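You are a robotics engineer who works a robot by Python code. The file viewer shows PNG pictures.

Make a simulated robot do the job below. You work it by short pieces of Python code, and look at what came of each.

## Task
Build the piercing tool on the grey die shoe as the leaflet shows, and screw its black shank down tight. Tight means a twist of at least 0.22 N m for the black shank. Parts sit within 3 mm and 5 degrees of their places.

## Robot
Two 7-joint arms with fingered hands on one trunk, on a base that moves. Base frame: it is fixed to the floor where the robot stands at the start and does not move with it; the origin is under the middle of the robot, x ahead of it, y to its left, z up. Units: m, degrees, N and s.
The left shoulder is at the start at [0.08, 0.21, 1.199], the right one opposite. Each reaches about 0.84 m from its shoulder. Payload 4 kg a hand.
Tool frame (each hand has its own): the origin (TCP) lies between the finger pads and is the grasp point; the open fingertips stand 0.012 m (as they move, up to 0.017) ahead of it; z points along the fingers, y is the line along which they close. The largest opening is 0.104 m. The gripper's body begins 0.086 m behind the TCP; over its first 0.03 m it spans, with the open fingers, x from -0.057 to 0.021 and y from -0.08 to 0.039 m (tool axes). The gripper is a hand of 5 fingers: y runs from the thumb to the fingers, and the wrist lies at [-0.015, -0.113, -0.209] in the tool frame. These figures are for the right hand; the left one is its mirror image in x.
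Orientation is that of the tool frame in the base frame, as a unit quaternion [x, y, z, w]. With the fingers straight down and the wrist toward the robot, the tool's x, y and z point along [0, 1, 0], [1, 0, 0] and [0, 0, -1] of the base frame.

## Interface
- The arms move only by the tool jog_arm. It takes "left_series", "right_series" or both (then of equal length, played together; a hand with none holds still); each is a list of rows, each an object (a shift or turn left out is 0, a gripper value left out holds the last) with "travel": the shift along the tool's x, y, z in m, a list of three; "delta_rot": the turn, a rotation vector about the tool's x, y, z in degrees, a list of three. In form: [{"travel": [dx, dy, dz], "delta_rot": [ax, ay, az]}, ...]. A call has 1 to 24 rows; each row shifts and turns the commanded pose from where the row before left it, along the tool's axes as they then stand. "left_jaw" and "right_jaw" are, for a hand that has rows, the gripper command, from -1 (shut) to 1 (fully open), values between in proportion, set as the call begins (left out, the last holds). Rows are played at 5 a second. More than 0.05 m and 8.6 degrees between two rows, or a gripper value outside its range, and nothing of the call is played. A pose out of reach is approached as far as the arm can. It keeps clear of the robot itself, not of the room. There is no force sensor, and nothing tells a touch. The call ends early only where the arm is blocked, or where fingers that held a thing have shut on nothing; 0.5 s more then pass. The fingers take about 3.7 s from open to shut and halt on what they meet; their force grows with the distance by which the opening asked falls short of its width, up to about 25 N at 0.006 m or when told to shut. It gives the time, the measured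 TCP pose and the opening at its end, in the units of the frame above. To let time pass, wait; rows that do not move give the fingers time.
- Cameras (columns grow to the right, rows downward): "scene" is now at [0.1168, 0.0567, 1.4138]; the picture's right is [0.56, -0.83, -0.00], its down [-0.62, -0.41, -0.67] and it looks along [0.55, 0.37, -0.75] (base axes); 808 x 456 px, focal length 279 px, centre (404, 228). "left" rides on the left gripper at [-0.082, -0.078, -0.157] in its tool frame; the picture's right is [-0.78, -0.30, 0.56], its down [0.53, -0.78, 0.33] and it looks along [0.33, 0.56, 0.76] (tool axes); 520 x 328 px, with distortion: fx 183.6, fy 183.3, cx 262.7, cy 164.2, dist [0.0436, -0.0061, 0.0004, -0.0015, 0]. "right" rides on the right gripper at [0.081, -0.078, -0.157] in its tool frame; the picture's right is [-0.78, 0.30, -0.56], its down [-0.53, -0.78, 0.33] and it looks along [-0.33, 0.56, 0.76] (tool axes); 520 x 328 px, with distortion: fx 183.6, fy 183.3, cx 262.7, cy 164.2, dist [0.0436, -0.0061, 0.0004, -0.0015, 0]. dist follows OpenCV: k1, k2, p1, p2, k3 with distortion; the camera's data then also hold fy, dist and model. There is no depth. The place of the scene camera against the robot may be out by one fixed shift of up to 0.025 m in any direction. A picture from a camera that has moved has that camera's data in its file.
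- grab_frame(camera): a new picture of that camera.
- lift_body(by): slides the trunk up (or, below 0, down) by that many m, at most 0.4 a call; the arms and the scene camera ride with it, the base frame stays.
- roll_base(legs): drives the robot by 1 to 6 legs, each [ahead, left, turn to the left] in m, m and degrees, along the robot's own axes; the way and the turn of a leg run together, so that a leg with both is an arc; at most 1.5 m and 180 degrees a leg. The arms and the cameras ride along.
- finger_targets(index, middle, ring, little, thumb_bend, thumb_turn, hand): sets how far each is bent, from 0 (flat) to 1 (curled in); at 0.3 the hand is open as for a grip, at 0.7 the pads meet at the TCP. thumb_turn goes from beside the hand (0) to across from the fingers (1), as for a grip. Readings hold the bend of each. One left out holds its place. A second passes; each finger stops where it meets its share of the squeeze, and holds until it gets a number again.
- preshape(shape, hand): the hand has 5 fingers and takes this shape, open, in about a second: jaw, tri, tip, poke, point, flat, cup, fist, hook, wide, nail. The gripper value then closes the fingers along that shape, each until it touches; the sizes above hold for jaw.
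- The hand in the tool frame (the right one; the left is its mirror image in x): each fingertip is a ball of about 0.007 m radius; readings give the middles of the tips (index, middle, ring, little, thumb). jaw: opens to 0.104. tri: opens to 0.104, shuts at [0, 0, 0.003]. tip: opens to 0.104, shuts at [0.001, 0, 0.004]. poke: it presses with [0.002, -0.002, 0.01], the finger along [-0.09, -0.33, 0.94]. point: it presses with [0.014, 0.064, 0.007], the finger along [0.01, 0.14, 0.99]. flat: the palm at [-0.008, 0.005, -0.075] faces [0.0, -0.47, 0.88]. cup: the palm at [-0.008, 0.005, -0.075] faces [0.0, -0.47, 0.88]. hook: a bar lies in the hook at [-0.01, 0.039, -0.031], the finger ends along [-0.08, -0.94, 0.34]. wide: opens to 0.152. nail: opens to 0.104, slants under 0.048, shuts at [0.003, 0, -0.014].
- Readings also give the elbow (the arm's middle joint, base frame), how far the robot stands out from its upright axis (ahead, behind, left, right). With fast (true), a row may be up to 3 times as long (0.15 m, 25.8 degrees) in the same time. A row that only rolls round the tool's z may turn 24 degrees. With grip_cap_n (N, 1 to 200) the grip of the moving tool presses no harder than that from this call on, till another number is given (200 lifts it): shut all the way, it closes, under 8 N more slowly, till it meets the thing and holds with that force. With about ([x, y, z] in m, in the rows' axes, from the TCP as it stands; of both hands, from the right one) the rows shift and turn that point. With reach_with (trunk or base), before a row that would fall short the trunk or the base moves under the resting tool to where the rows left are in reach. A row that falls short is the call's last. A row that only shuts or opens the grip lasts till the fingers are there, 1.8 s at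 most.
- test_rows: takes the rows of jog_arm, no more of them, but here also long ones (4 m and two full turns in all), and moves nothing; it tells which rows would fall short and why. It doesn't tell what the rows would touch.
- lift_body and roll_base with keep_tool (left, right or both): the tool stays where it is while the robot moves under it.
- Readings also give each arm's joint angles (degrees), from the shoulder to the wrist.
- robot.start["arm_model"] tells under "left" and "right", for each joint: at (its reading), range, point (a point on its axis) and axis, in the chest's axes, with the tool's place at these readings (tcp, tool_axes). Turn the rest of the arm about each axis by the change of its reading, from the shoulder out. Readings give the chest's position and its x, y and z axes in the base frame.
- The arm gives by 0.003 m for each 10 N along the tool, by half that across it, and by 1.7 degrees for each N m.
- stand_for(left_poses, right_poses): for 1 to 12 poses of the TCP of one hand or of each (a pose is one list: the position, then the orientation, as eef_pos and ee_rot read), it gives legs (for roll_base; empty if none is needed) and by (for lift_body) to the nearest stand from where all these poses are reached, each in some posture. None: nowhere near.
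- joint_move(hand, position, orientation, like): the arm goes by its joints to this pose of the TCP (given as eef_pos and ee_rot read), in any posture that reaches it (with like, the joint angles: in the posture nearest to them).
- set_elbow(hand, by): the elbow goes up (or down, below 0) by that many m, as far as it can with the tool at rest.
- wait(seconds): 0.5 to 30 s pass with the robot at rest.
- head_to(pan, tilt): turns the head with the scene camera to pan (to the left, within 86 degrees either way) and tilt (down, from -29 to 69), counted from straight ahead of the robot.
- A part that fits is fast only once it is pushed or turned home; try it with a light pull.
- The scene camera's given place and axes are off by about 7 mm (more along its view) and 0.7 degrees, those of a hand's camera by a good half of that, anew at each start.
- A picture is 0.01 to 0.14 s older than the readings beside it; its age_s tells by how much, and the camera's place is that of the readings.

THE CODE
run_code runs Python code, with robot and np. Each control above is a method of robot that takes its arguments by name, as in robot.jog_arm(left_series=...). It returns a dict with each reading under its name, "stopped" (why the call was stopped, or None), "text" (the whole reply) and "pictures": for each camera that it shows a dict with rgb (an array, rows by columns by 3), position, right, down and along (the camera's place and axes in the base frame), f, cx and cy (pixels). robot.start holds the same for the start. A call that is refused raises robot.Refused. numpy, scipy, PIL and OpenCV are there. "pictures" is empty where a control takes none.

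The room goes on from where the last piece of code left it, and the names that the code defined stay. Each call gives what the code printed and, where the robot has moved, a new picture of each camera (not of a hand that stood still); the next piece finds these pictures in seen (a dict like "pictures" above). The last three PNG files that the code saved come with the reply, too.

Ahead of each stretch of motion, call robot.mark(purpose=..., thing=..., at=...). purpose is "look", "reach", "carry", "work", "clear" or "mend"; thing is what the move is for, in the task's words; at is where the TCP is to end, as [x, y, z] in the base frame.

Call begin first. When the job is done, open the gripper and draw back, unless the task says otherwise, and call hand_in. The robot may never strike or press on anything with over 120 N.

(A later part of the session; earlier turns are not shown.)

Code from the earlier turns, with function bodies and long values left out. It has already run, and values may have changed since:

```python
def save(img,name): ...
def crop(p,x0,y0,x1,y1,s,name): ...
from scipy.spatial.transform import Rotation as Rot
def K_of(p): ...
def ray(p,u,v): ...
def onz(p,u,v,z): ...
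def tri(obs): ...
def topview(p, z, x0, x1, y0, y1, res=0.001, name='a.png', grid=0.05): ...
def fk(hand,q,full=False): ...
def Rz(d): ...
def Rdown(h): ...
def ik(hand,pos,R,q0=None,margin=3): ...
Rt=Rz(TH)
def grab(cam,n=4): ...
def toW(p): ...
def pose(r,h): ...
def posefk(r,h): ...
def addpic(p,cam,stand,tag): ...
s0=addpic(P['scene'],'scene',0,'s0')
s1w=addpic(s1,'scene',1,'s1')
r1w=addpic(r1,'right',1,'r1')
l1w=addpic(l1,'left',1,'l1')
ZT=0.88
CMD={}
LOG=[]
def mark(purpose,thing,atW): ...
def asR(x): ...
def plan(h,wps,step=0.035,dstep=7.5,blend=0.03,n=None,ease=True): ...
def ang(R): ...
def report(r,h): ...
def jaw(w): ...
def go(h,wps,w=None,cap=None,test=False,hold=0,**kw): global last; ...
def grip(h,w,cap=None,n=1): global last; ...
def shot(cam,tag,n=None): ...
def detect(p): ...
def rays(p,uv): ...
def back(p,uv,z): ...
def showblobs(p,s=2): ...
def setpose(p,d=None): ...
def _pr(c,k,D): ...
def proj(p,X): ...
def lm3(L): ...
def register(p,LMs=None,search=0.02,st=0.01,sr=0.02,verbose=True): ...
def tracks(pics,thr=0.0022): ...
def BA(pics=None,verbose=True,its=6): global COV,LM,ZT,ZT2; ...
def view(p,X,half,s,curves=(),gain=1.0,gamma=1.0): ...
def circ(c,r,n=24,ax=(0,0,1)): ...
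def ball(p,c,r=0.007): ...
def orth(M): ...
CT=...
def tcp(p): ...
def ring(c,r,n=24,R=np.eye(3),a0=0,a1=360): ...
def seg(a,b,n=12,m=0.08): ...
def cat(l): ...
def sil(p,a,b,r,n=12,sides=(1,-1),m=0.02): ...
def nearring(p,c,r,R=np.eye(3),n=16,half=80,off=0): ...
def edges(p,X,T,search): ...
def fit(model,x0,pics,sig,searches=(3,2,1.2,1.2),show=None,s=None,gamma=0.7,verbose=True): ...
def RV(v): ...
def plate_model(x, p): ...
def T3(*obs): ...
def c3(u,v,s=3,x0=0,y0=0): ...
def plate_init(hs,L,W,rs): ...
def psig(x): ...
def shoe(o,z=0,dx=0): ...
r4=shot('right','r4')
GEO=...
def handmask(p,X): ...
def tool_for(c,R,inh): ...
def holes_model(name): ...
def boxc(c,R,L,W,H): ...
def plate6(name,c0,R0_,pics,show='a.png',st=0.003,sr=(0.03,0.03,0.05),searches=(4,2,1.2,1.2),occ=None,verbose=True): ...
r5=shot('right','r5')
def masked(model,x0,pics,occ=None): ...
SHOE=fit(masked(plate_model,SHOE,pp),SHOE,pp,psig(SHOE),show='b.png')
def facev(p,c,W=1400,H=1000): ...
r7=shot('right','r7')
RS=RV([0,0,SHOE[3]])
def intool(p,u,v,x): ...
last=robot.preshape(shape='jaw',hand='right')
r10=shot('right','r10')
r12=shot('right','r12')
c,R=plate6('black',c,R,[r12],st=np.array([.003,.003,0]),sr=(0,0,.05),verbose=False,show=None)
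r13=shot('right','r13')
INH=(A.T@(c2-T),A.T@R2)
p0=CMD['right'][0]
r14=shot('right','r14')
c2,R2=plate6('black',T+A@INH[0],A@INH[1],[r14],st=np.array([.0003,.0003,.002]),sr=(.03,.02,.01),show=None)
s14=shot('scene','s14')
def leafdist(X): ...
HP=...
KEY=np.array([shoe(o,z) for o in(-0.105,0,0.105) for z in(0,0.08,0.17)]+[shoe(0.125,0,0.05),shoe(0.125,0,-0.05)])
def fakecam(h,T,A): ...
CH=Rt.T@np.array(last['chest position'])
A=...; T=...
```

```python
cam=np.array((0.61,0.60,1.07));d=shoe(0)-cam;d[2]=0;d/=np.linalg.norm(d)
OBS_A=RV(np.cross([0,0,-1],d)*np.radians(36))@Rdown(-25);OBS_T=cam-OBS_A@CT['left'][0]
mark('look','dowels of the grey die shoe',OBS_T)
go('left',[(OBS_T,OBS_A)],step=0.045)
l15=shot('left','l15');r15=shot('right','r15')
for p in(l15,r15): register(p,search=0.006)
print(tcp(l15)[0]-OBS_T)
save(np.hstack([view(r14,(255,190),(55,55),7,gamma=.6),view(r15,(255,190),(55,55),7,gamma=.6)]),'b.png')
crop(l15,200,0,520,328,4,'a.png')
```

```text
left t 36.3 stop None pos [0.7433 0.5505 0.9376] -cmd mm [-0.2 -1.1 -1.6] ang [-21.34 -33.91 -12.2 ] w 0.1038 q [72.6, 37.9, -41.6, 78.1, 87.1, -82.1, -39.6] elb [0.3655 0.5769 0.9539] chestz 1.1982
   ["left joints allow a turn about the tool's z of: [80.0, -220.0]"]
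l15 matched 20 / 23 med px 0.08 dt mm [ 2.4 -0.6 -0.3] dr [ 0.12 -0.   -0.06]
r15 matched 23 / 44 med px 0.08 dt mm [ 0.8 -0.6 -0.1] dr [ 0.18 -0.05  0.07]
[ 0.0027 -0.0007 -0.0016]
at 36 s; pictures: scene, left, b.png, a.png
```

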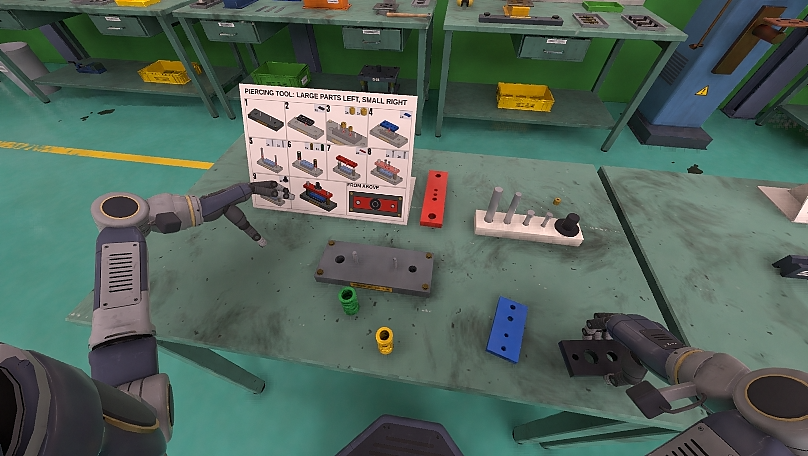

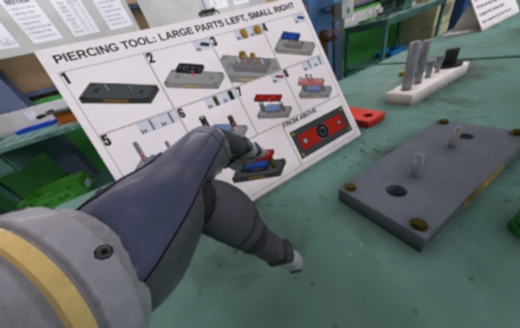

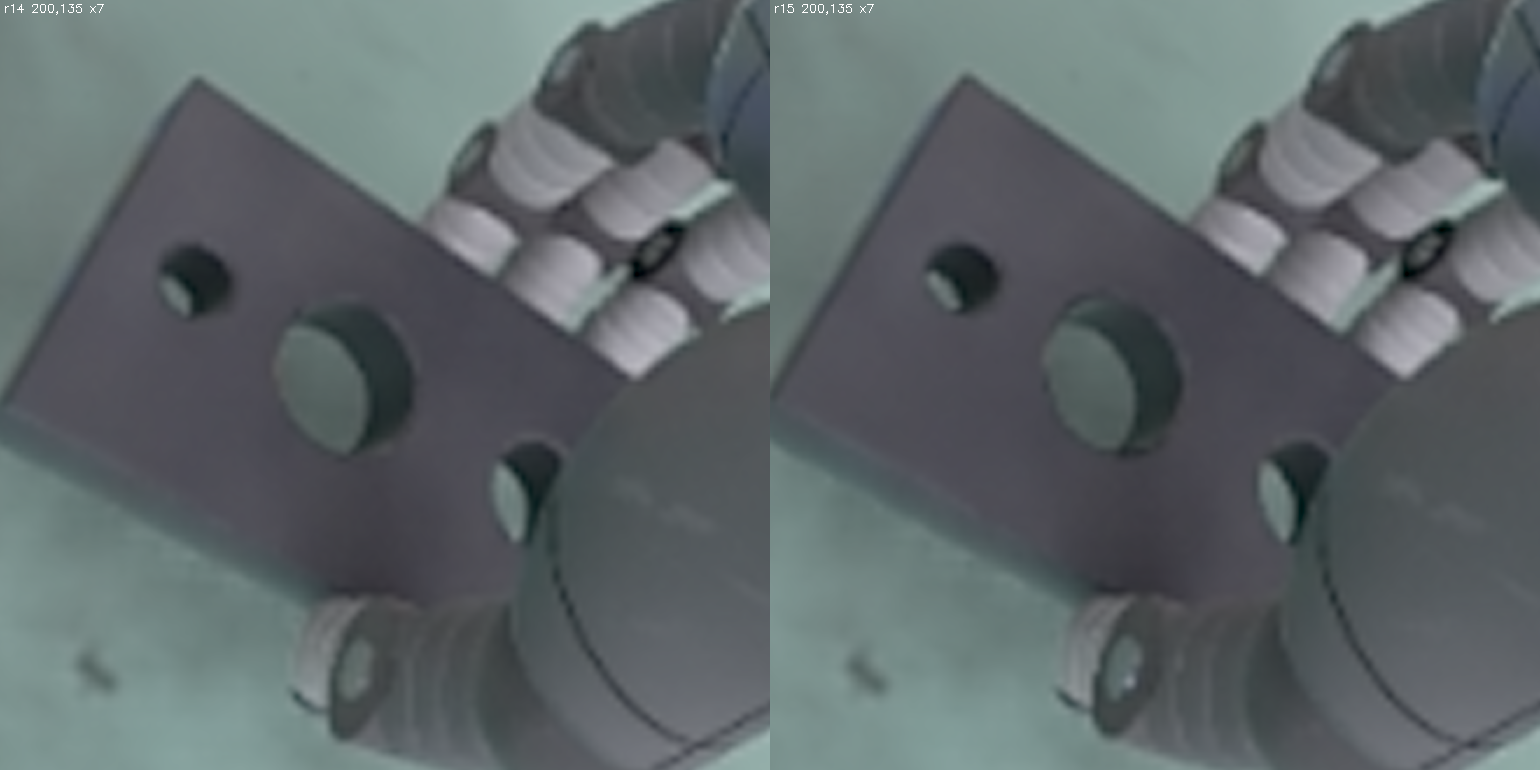

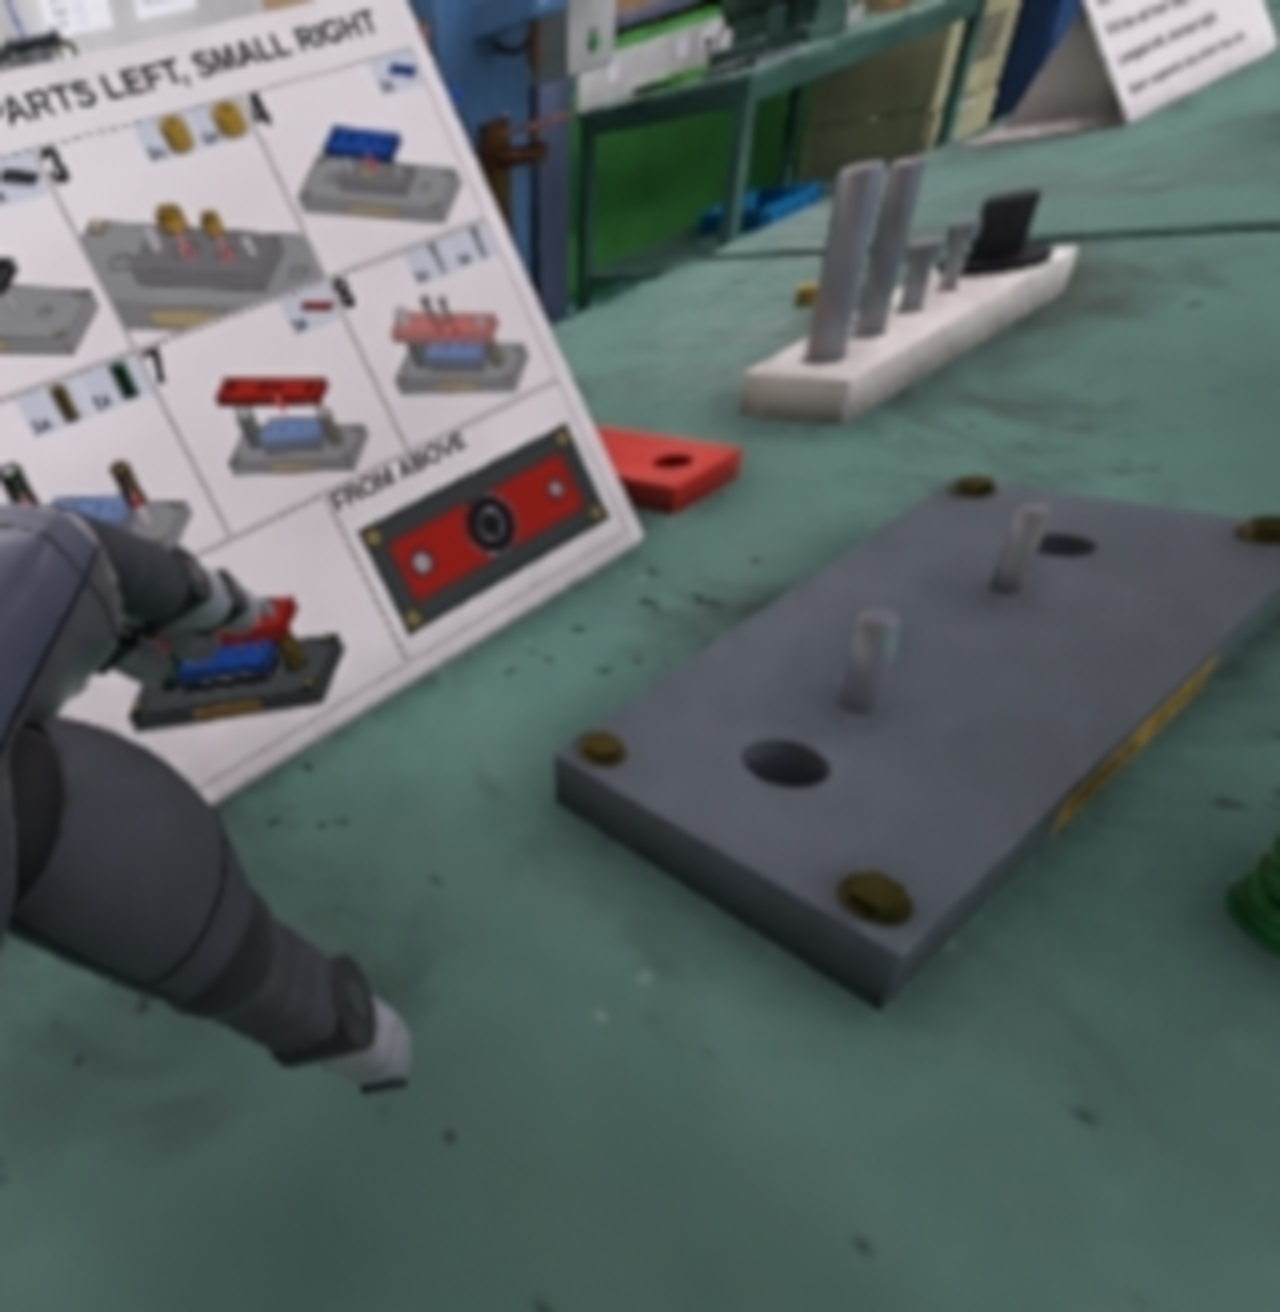

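```python
for p in (r4,r7,r10,r12,r13,r15): p['use']=False
BA(verbose=0);BA(verbose=2)
for p in (r15,): register(p,search=0.005)
pp=[r5,s1w,l15,s0]
SHOE=fit(masked(plate_model,SHOE,pp),SHOE,pp,psig(SHOE));RS=RV([0,0,SHOE[3]])
INH=(A.T@(c2-T),A.T@R2)
Tg,Ag=tool_for(shoe(0,0.035+0.015+0.008),RS,INH);print(Tg,ang(Ag))
Ag=Rdown(ang(Ag)[0])
mark('carry','black die plate',tool_for(shoe(0,0.015),RS,INH)[0])
go('right',[(Tg+[-0.03,-0.15,0.012],Ag),(Tg,Ag)],step=0.03)
r16=shot('right','r16');l16=shot('left','l16')
for p in (r16,l16): register(p,search=0.006)
T,A=tcp(r16);print(T,ang(A),T-CMD['right'][0])
save(np.hstack([view(r16,(245,190),(80,80),5,gamma=.7),view(l16,(440,130),(80,80),5,gamma=.7)]),'b.png')
```

```text
LM 243 obs 837 med px 0.066 ZT 0.8496 0.8497 +- 1.4
scene [1.  8.2 9.5] +- [1.4 1.8 1.6] [0.06 0.06 0.05] [-0.464 -0.635 -0.   ]
right [-0.2  1.7 -2.1] +- [1.1 1.6 1.2] [ 0.05 -0.07 -0.04] [-0.415 -0.385 -0.   ]
left [-5.8  0.3  3.6] +- [1.7 1.4 1.3] [-0.38 -0.21 -0.05] [-0.076 -0.453  0.   ]
   s0 136 [-0.5 -0.6 -0.6] [-0.01 -0.03  0.01]
   r0 57 [-0.4 -0.6 -0.1] [-0.09  0.05 -0.03]
   l0 31 [-0.  -1.4  0.3] [-0.01 -0.09  0.05]
   s1 204 [ 0.1  0.1 -0. ] [ 0.  0. -0.]
   r1 74 [-0.1  0.1  0. ] [0.   0.05 0.01]
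   l1 37 [0.1 0.1 0.2] [-0.01 -0.01  0.01]
   r2 65 [-0.2  0.1  0.3] [-0.06 -0.02 -0.01]
   r3 22 [ 0.   0.4 -0.7] [ 0.03  0.04 -0.02]
   r5 35 [-0.  -0.4  0.5] [-0.04 -0.02 -0.05]
   l5 35 [-0.3 -0.  -0.1] [-0.01  0.03  0.01]
   r6 22 [-0.3  0.5 -0. ] [ 0.06 -0.01 -0.01]
   r8 28 [-0.1 -0.3 -1. ] [0.01 0.04 0.02]
   r9 20 [ 0.8 -0.3  0.3] [0.01 0.   0.03]
   r11 20 [-1.   0.1  0.4] [-0.04 -0.04  0.02]
   r14 30 [ 0.7 -0.1  0.2] [ 0.06 -0.02  0.02]
   l15 21 [ 0.5  0.  -0. ] [ 0.03 -0.02  0.01]
r15 matched 28 / 44 med px 0.05 dt mm [ 0.9 -0.3 -0.2] dr [ 0.11 -0.04  0.01]
 x [697.83 322.88 874.33 -15.85 124.96  49.85  82.01  10.64 -82.2    8.51] 
 sd [0.07 0.11 0.09 0.81 0.11 0.07 0.16 0.07 0.2  0.11] med px [0.21, 0.17, 0.14, 0.08]
[0.993  0.9311 0.9769] [-23.09 -36.03  -4.07]
Traceback (most recent call last):
  File "code37", line 11, in <module>
    go('right',[(Tg+[-0.03,-0.15,0.012],Ag),(Tg,Ag)],step=0.03)
    ~~^^^^^^^^^^^^^^^^^^^^^^^^^^^^^^^^^^^^^^^^^^^^^^^^^^^^^^^^^
  File "code11", line 55, in go
    r=robot.jog_arm(**a);CMD[h]=list(end);last=r;LOG.append((h,end,r));report(r,h);return r
Refused: the rows must be a list of 1 to 24 entries
at 36 s; pictures: none, as the robot has not moved
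```

```python
def guard(h,pp,rr,leafmin=0.012):
    Hh=HP*([1,1,1] if h=='left' else [-1,1,1])
    for p_,R_ in zip(pp,rr):
        assert 0.45<p_[0]<1.13 and -0.25<p_[1]<0.75 and 0.845<p_[2]<1.3,('box',p_)
        X=p_+Hh@R_.T;m=(X[:,1]>0.262)&(X[:,1]<0.70)&(X[:,2]<1.13)
        if leafmin is not None and m.any(): assert leafdist(X[m]).min()>leafmin,('leaflet',p_)
def go(h,wps,w=None,cap=None,test=False,hold=0,leafmin=0.012,**kw):
    global last
    rows,end,(pp,rr)=plan(h,wps,**kw);guard(h,pp,rr,leafmin)
    rows+=[{'travel':[0,0,0],'delta_rot':[0,0,0]}]*hold
    if test:
        r=robot.test_rows(**{h+'_series':rows});print(len(rows),'rows:',r['text']);return r
    a={h+'_series':rows}
    if w is not None: a[h+'_jaw']=jaw(w)
    if cap is not None: a['grip_cap_n']=cap
    r=robot.jog_arm(**a);CMD[h]=list(end);last=r;LOG.append((h,end,r));report(r,h)
    if r['stopped']:
        CMD[h]=list(pose(r,h));raise RuntimeError(r['stopped'])
    return r
def inhand(p,c,R): T,A=tcp(p);return (A.T@(c-T),A.T@R)
def held(p,inh): T,A=tcp(p);return T+A@inh[0],A@inh[1]
def look(tag,cams=('right','left'),search=0.006):
    out=[]
    for cm in cams:
        p=shot(cm,cm[0]+str(tag));register(p,search=search,st=0.001,sr=0.002);p['use']=False;out.append(p)
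        if cm!='scene' and len(out)==1:
            T,A=tcp(p);print('  tcp',T,ang(A),'-cmd',np.round((T-CMD[cm][0])*1000,1),'over table',round((T[2]-ZT)*1000,1))
    return out if len(out)>1 else out[0]
inh0=(np.array([-0.0024,-0.0004,-0.0033]),Rdown(0).T@Rz(-1.4))
c2,R2=plate6('black',*held(r15,inh0),[r15],st=np.array([.001,.001,.001]),sr=(.02,.02,.02),show=None)
INH=inhand(r15,c2,R2);Tg,Ag=tool_for(shoe(0,0.035+0.015+0.008),RS,INH);print(Tg,ang(Ag))
Ag=Rdown(ang(Ag)[0]);assert np.linalg.norm(Tg-[0.698,0.323,0.93])<0.01 and abs(ang(Ag)[0])<4
mark('carry','black die plate',Tg-[0,0,0.043])
go('right',[(Tg+[-0.03,-0.15,0.012],Ag),(Tg,Ag)],step=0.03)
r16,l16=look(16)
save(np.hstack([view(r16,(245,190),(80,80),5,gamma=.7),view(l16,(440,130),(80,80),5,gamma=.7)]),'b.png')
```

```text
x [556.98 -98.53 895.06  -5.43 -20.57   3.98  -0.01  -0.23   0.03   0.  ] 
 sd [ 0.59  0.33  1.04 14.78 15.43 10.43  0.08  0.1   0.19  0.2 ] med px [0.1]
  black top centre [ 0.557  -0.0985  0.8951] yaw,tx,ty [ 8.94 -0.61 -1.28]
[0.6989 0.3235 0.9302] [0.27 0.51 1.11]
right t 40.8 stop None pos [0.6993 0.323  0.9282] -cmd mm [ 0.4 -0.5 -2. ] ang [-0.1  -0.16  0.03] w 0.0437 q [-17.2, 51.2, -53.6, 85.7, 6.3, -103.2, 66.5] elb [0.5429 0.0453 1.0011] chestz 1.1984
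   ["right joints allow a turn about the tool's z of: [100.0, -170.0]"]
r16 matched 28 / 35 med px 0.05 dt mm [-0.7  0.8  0.3] dr [0.06 0.02 0.06]
  tcp [0.699  0.3248 0.9284] [ 0.06 -0.16  0.21] -cmd [ 0.1  1.2 -1.8] over table 78.9
l16 matched 16 / 17 med px 0.06 dt mm [0.2 0.1 0.4] dr [-0.03  0.01 -0.07]
at 41 s; pictures: scene, right, b.png
```

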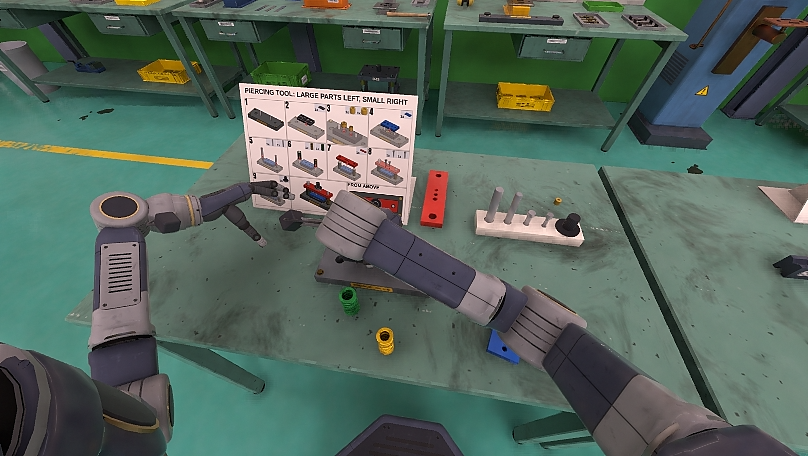

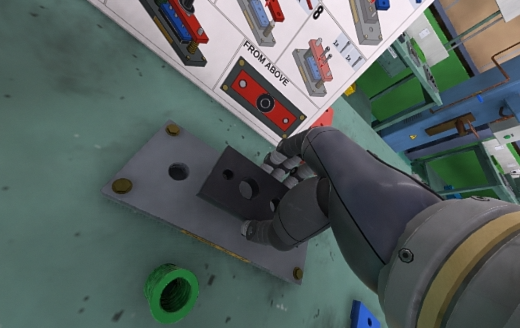

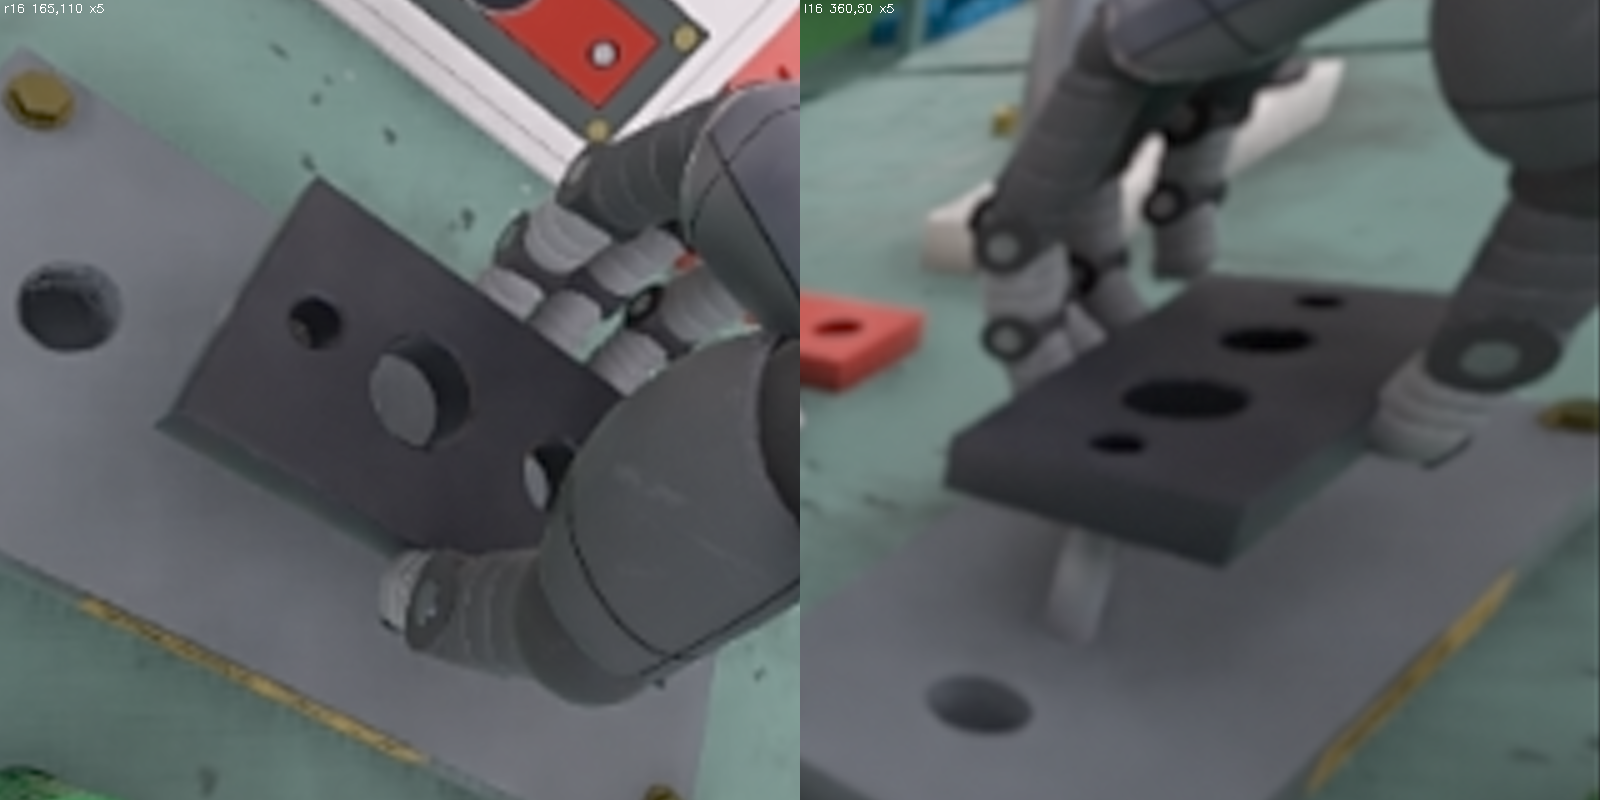

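```python
def occ_fingers(T,A,tips):
    caps=[(np.array(tips[4]),np.array(tips[4])+[0,-0.008,-0.028],0.012),(np.array(tips[4])+[0,-0.008,-0.028],np.array([0,-0.04,-0.1]),0.018)]
    def occ(p,X):
        m=np.zeros(len(X),bool);o=p['position'];D=X-o;Ln=np.linalg.norm(D,axis=1);D=D/Ln[:,None]
        for a,b,r in caps:
            for t in np.linspace(0,1,8):
                c=T+A@(a+(b-a)*t)-o;s=D@c;m|=(np.linalg.norm(c-D*s[:,None],axis=1)<r)&(s<Ln+0.01)
        return m
    return occ
def occof(p): return occ_fingers(*tcp(p),p['read'][p['cam']+'_fingertips'])
def chk(pics,o=0.082,r=0.0106):
    for p in pics:
        x=fit(lambda x,p:ring(x[:3],x[3],32),np.r_[shoe(o),r],[p],[.002,.002,0,.0005],verbose=False);print('  chk',p['tag'],np.round((x[:2]-shoe(o)[:2])*1000,2),round(x[3]*1000,2))
chk([r5,l15,r16,l16,s1w])
c,R=plate6('black',*held(r16,INH),[r16,l16],occ=occof(r16))
def holeerr(c,R,H,os):
    for o in os: print('  hole',o,'bottom - target mm',np.round((c+R@[0,o,-H]-shoe(o))*1000,2))
holeerr(c,R,0.015,(0.044,-0.044))
def pin_model(x,p):
    return cat([nearring(p,x[:3],x[3],off=180,half=90,n=12),sil(p,x[:3],np.r_[x[:2],x[2]-0.02],x[3],10)])
for o,r_,h in((0.044,0.0046,0.035),(-0.044,0.0036,0.0325)):
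    x=fit(pin_model,np.r_[shoe(o,h),r_],[l15,r5,s1w] if o>0 else [l15,s1w,s0],[.001,.001,.002,.001],searches=(1.5,1.2),show='b.png' if o>0 else 'c.png');print((x[:3]-shoe(o))*1000)
```

```text
chk r5 [0.23 0.11] 10.74
  chk l15 [ 0.09 -0.12] 10.62
  chk r16 [0.37 0.32] 10.73
  chk l16 [ 0.01 -0.23] 10.54
  chk s1 [0.3  0.44] 10.65
 x [697.71 324.37 931.48  17.59  27.61   3.21  -0.14  -0.42  -0.17   0.45] 
 sd [0.08 0.13 0.09 1.61 4.66 2.   0.08 0.08 0.11 0.14] med px [0.22, 0.13]
  black top centre [0.6977 0.3244 0.9315] yaw,tx,ty [-0.93  0.34  0.68]
  hole 0.044 bottom - target mm [-0.28  1.58 42.4 ]
  hole -0.044 bottom - target mm [-0.33  1.58 41.9 ]
 x [698.39 367.18 907.94   4.88] 
 sd [0.12 0.1  0.35 0.07] med px [0.57, 0.12, 0.13]
[-0.1447  0.3123 33.6087]
 x [697.58 278.45 906.66   2.92] 
 sd [0.21 0.18 0.23 0.17] med px [0.47, 0.18, 0.25]
[ 0.4436 -0.4336 32.3233]
at 41 s; pictures: a.png, b.png, c.png
```

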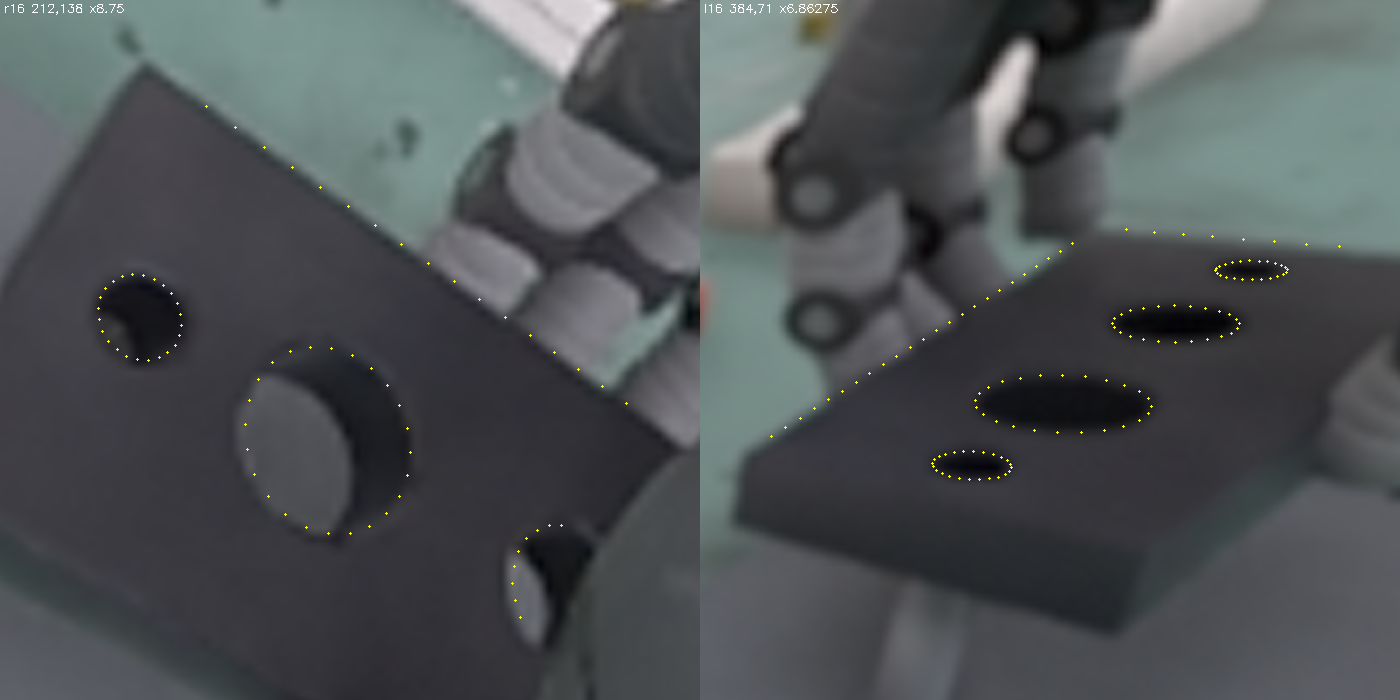

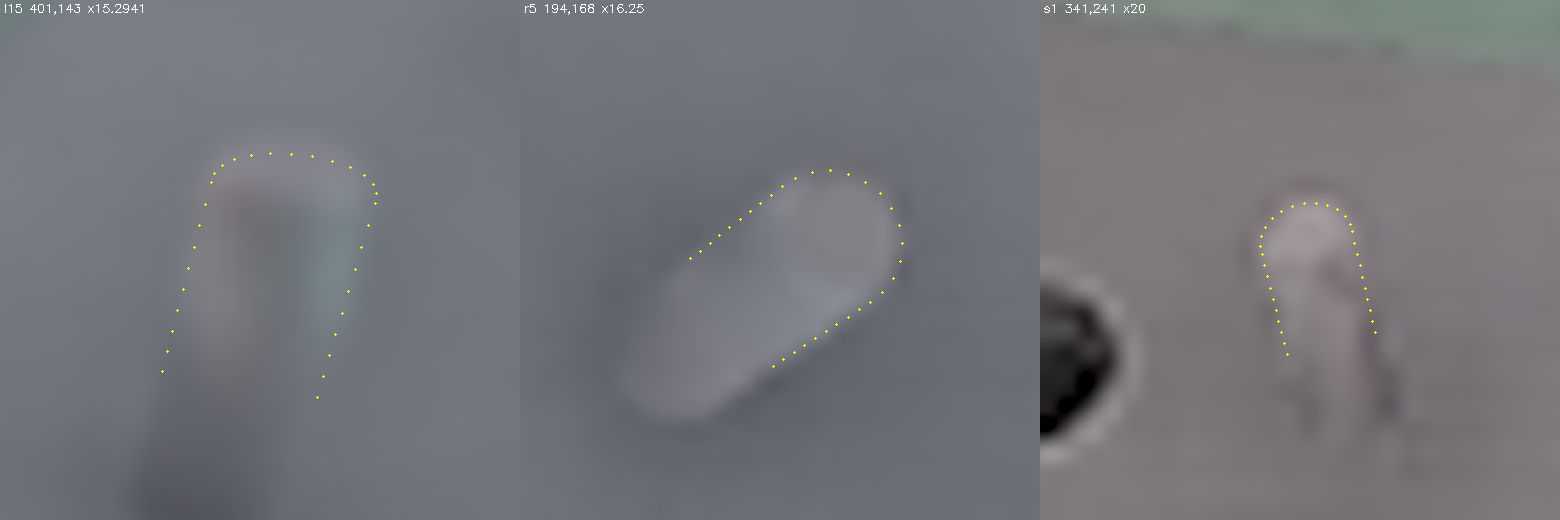

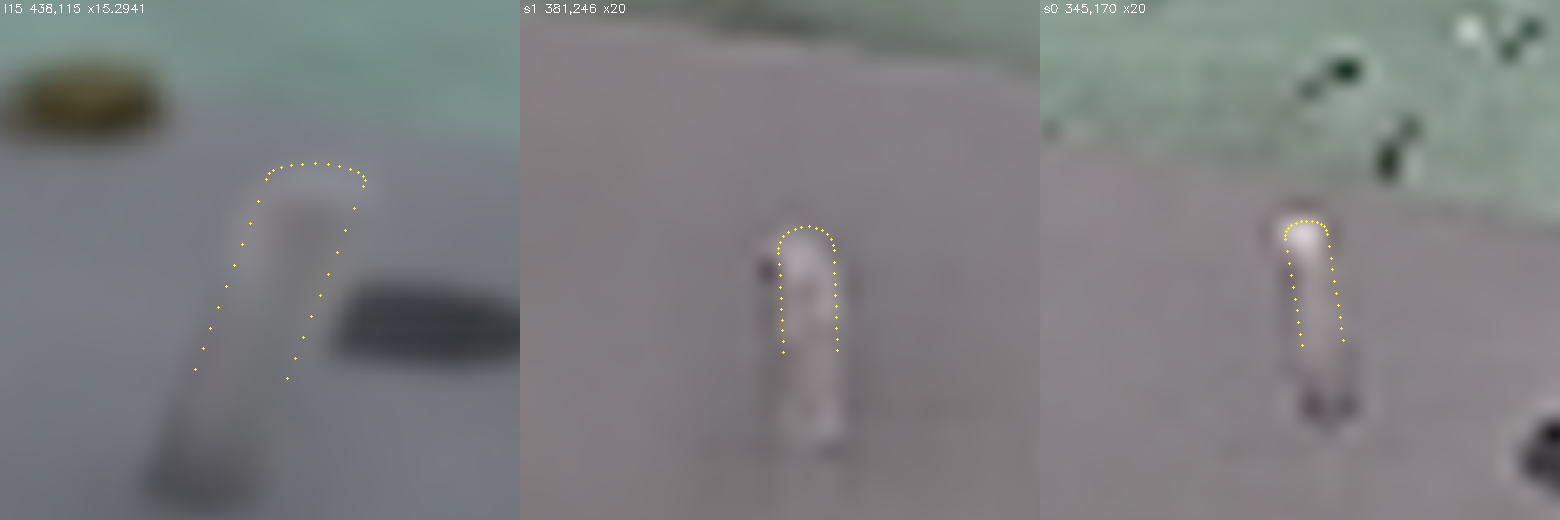

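```python
def plate6(name,c0,R0_,pics,show='a.png',st=0.003,sr=(0.03,0.03,0.05),searches=(4,2,1.5,1.2),occ=None,verbose=False):
    L,W,H,holes=GEO[name];nh=len(holes);ids=[p['id'] for p in pics]
    def mod0(x,p):
        c=x[:3];R=RV(x[3:6])@R0_;cs=[c+R@np.array(v) for v in([W,L,0],[-W,L,0],[-W,-L,0],[W,-L,0])]
        l=[];v=R0_.T@(p['position']-c0);b=x[6+nh+ids.index(p['id'])]
        for i,dd in enumerate([v[1]-L,-v[0]-W,-v[1]-L,v[0]-W]):
            px=dd*H/(v@v)*p['f']
            if px<0.2 or (px>2.8 and name!='black'):
                X,T=seg(cs[i],cs[(i+1)%4],8 if i%2==0 else 16)
                if px<0.2: n=np.cross(T,p['position']-X);X=X+b*n/np.linalg.norm(n,axis=1)[:,None]
                l.append((X,T))
        l+=[ring(c+R@np.array([0,o,0]),r+x[6+i],24,R) for i,(o,r) in enumerate(holes)]
        return cat(l)
    x0=np.r_[c0,0,0,0,[0]*(nh+len(pics))];ms={}
    for p in pics:
        X=mod0(x0,p)[0];ms[p['id']]=~(handmask(p,X)|(occ(p,X) if occ else False))
    def mod(x,p):
        X,T=mod0(x,p);return X[ms[p['id']]],T[ms[p['id']]]
    x=fit(mod,x0,pics,np.r_[np.ones(3)*st,sr,[0.0001]*nh,[0.0005]*len(pics)],searches=searches,show=show,verbose=verbose)
    R=RV(x[3:6])@R0_;print(' ',name,'top centre',x[:3],'yaw,tx,ty',np.round(Rot.from_matrix(R).as_euler('zxy',degrees=True),2));return x[:3],R
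c,R=plate6('black',c,R,[r16,l16],occ=occof(r16),verbose=True);holeerr(c,R,0.015,(0.044,-0.044))
```

```text
x [697.67 324.43 931.53  -0.17  -3.26   0.72  -0.1   -0.42  -0.14   0.46   0.1   -0.3 ] 
 sd [0.08 0.13 0.09 1.59 9.86 2.09 0.09 0.08 0.12 0.14 0.19 0.21] med px [0.24, 0.13]
  black top centre [0.6977 0.3244 0.9315] yaw,tx,ty [-0.89  0.33  0.49]
  hole 0.044 bottom - target mm [-0.3   1.63 42.44]
  hole -0.044 bottom - target mm [-0.28  1.63 41.95]
at 41 s; pictures: a.png
```

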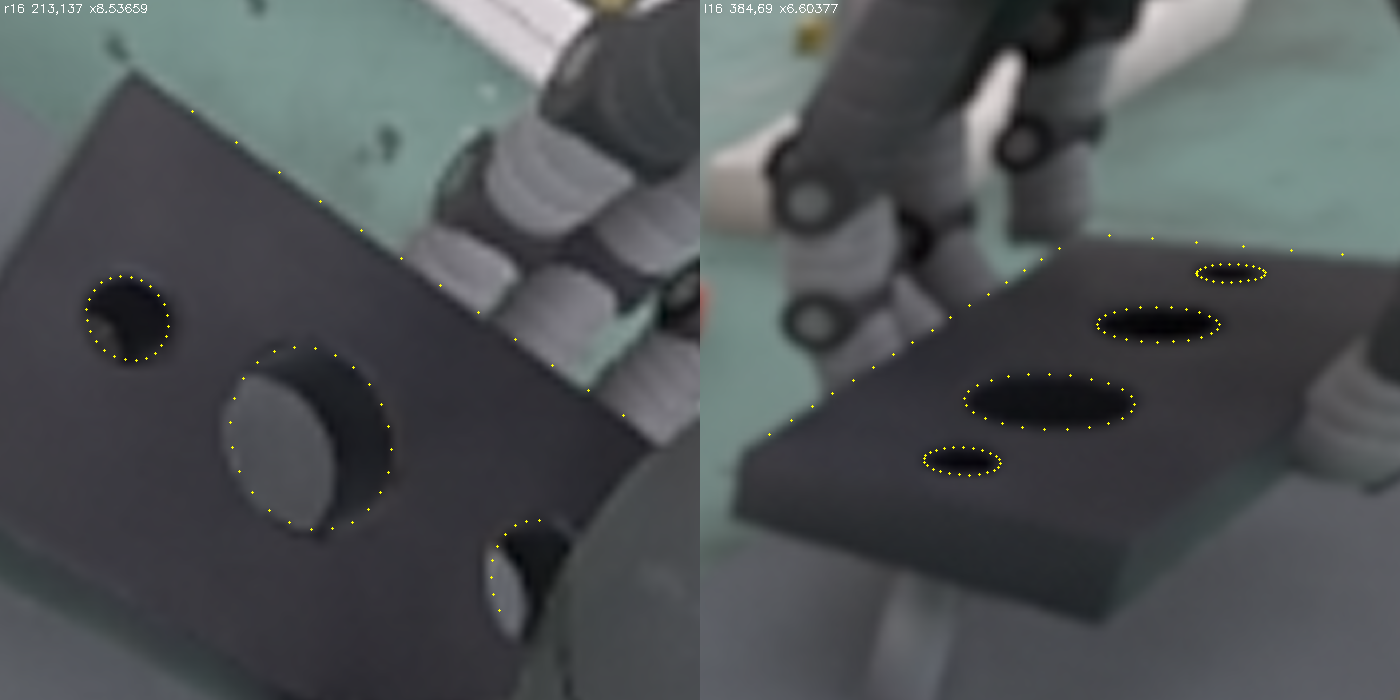

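```python
INH=inhand(r16,c,R)
def rel(h,*ds,rot=None,**kw):
    p0,A0=CMD[h];A1=A0 if rot is None else RV(np.radians(rot))@A0;wps=[]
    for d in ds: p0=p0+np.array(d)/1000;wps.append((p0,A1))
    kw.setdefault('blend',0);return go(h,wps,**kw)
rel('right',[0.45,-1.5,-4.5],[0,0,-10],rot=[-0.15,-0.3,0],step=0.004,ease=False)
r17,l17=look(17)
c,R=plate6('black',*held(r17,INH),[r17,l17],occ=occof(r17));holeerr(c,R,0.015,(0.044,-0.044))
```

```text
right t 42.0 stop None pos [0.6986 0.3238 0.9155] -cmd mm [-0.7  1.8 -0.2] ang [-0.1  -0.16  0.03] w 0.0437 q [-16.7, 49.5, -54.4, 85.4, 5.2, -101.5, 66.8] elb [0.5387 0.0407 0.9944] chestz 1.1984
   ["right joints allow a turn about the tool's z of: [30.0, -170.0]"]
r17 matched 25 / 31 med px 0.06 dt mm [-0.1  0.6 -0.3] dr [0.01 0.02 0.07]
  tcp [0.6989 0.3236 0.9148] [ 0.05 -0.17  0.25] -cmd [-0.4  1.6 -0.9] over table 65.2
l17 matched 18 / 19 med px 0.07 dt mm [ 0.2 -0.   0.3] dr [-0.01  0.01 -0.05]
  black top centre [0.6978 0.3229 0.9176] yaw,tx,ty [-0.96  0.3   0.21]
  hole 0.044 bottom - target mm [-0.08  0.09 28.54]
  hole -0.044 bottom - target mm [-0.16  0.09 28.08]
at 42 s; pictures: scene, right, a.png
```

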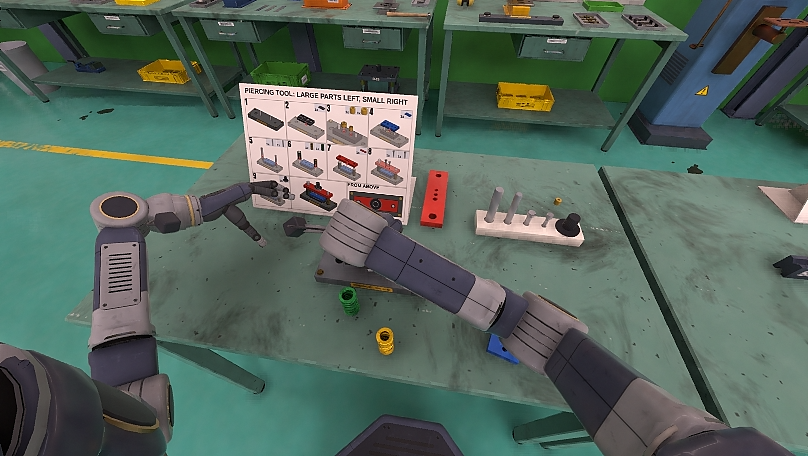

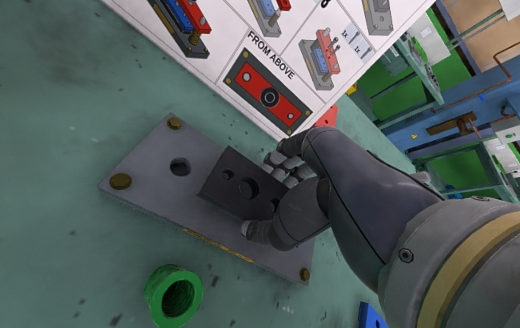

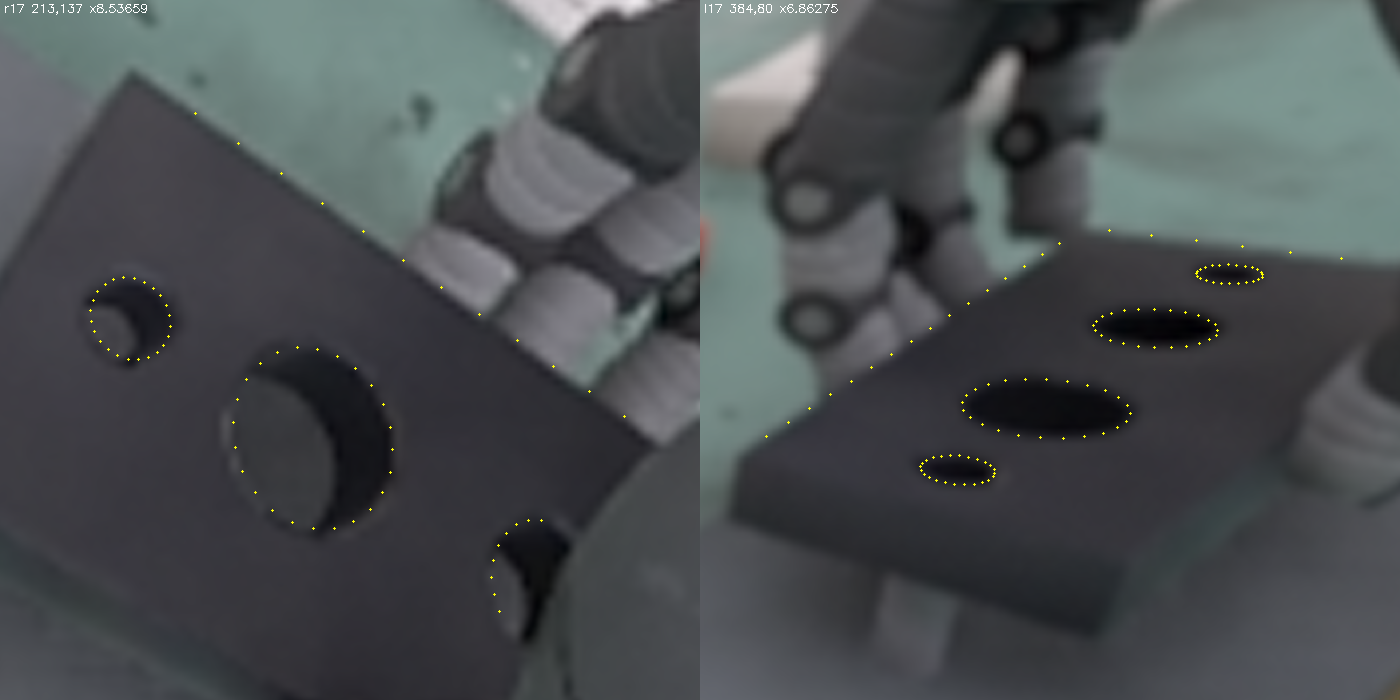

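```python
rel('right',[0,0,-30],step=0.006)
r18,l18=look(18)
c,R=plate6('black',*held(r18,INH),[r18,l18],occ=occof(r18),show=None);holeerr(c,R,0.015,(0.044,-0.044))
save(np.hstack([view(r18,(245,190),(80,80),5,gamma=.7),view(l18,(430,150),(80,80),5,boxc(shoe(0,0.015),RS,.058,.028,.015),gamma=.7)]),'b.png')
```

```text
right t 43.4 stop None pos [0.7007 0.3232 0.8871] -cmd mm [1.4 1.1 1.4] ang [ 0.16 -0.12 -0.23] w 0.0437 q [-16.0, 46.3, -55.8, 83.8, 2.8, -97.4, 67.7] elb [0.532  0.0327 0.9856] chestz 1.1977
   ["right joints allow a turn about the tool's z of: [40.0, -170.0]"]
r18 matched 21 / 26 med px 0.09 dt mm [-0.4  0.8  0.2] dr [0.09 0.03 0.01]
  tcp [0.6997 0.3235 0.8872] [ 0.11 -0.15 -0.2 ] -cmd [0.3 1.5 1.5] over table 37.6
l18 matched 18 / 19 med px 0.06 dt mm [0.2 0.1 0.3] dr [-0.03  0.   -0.08]
  black top centre [0.6976 0.3232 0.8905] yaw,tx,ty [-1.04 -0.12 -1.46]
  hole 0.044 bottom - target mm [0.25 0.27 1.11]
  hole -0.044 bottom - target mm [0.04 0.27 1.26]
at 43 s; pictures: scene, right, b.png
```

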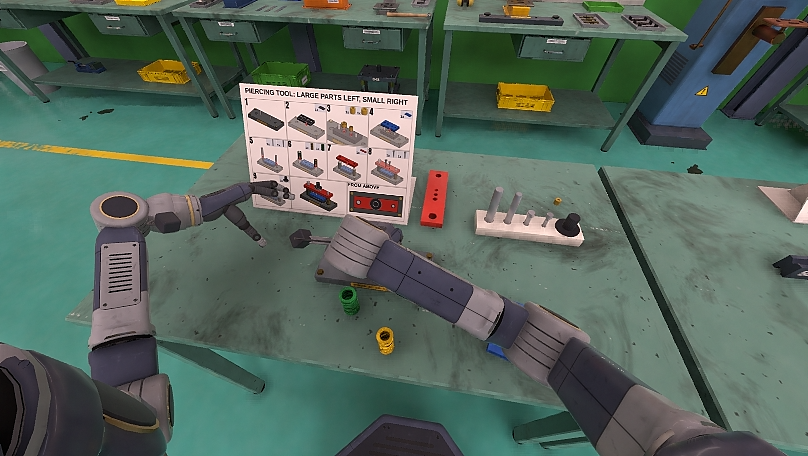

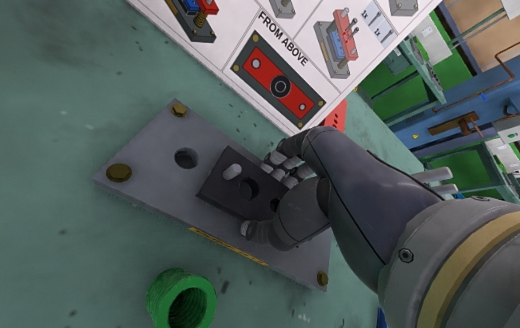

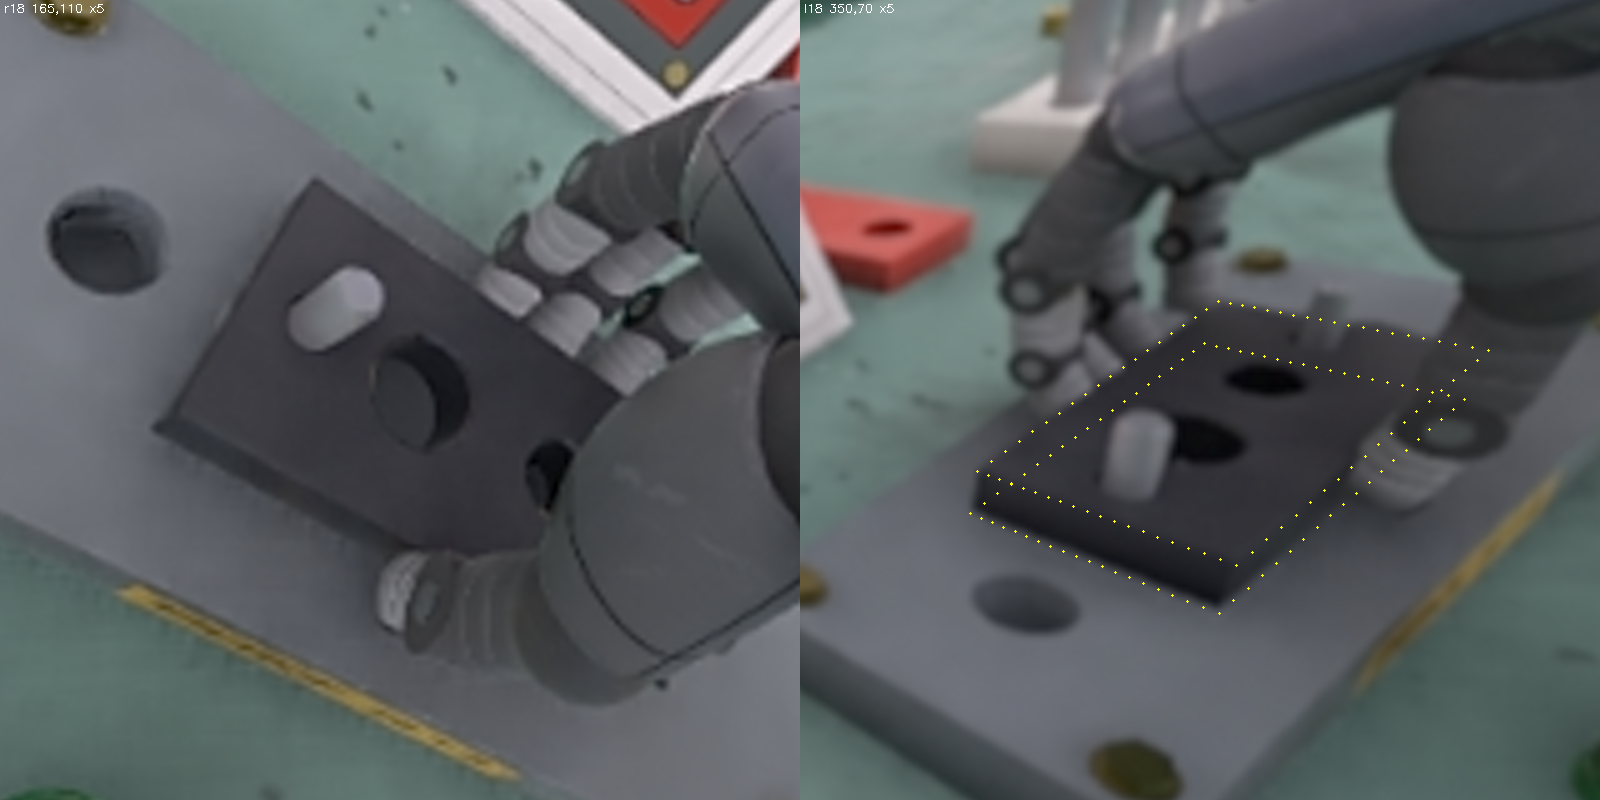

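```python
mark('work','black die plate',CMD['right'][0]-[0,0,0.001])
rel('right',[0,0,-4.5],n=2)
r19,l19=look(19)
c,R=plate6('black',*held(r19,INH),[r19,l19],occ=occof(r19),show=None);holeerr(c,R,0.015,(0.044,-0.044))
save(np.hstack([view(p,shoe(0.058,0.007),(40,30),10,boxc(shoe(0,0.015),RS,.058,.028,.015),gamma=.7) for p in (l18,l19)]),'b.png')
```

```text
right t 44.1 stop None pos [0.701  0.3232 0.8868] -cmd mm [1.6 1.2 5.6] ang [ 0.16 -0.06 -0.32] w 0.0434 q [-15.9, 46.2, -55.8, 83.6, 2.7, -97.0, 67.7] elb [0.528  0.0338 0.983 ] chestz 1.1991
   ["right joints allow a turn about the tool's z of: [40.0, -170.0]"]
r19 matched 20 / 26 med px 0.08 dt mm [-0.7  1.2  0. ] dr [0.06 0.   0.03]
  tcp [0.6999 0.3235 0.8867] [ 0.16  0.04 -0.33] -cmd [0.6 1.5 5.5] over table 37.2
l19 matched 19 / 20 med px 0.06 dt mm [ 1.   0.2 -0.4] dr [-0.   -0.01  0.  ]
  black top centre [0.6979 0.3232 0.8905] yaw,tx,ty [-0.71 -0.16 -0.27]
  hole 0.044 bottom - target mm [-0.02  0.25  1.01]
  hole -0.044 bottom - target mm [0.28 0.25 1.25]
at 44 s; pictures: scene, b.png
```

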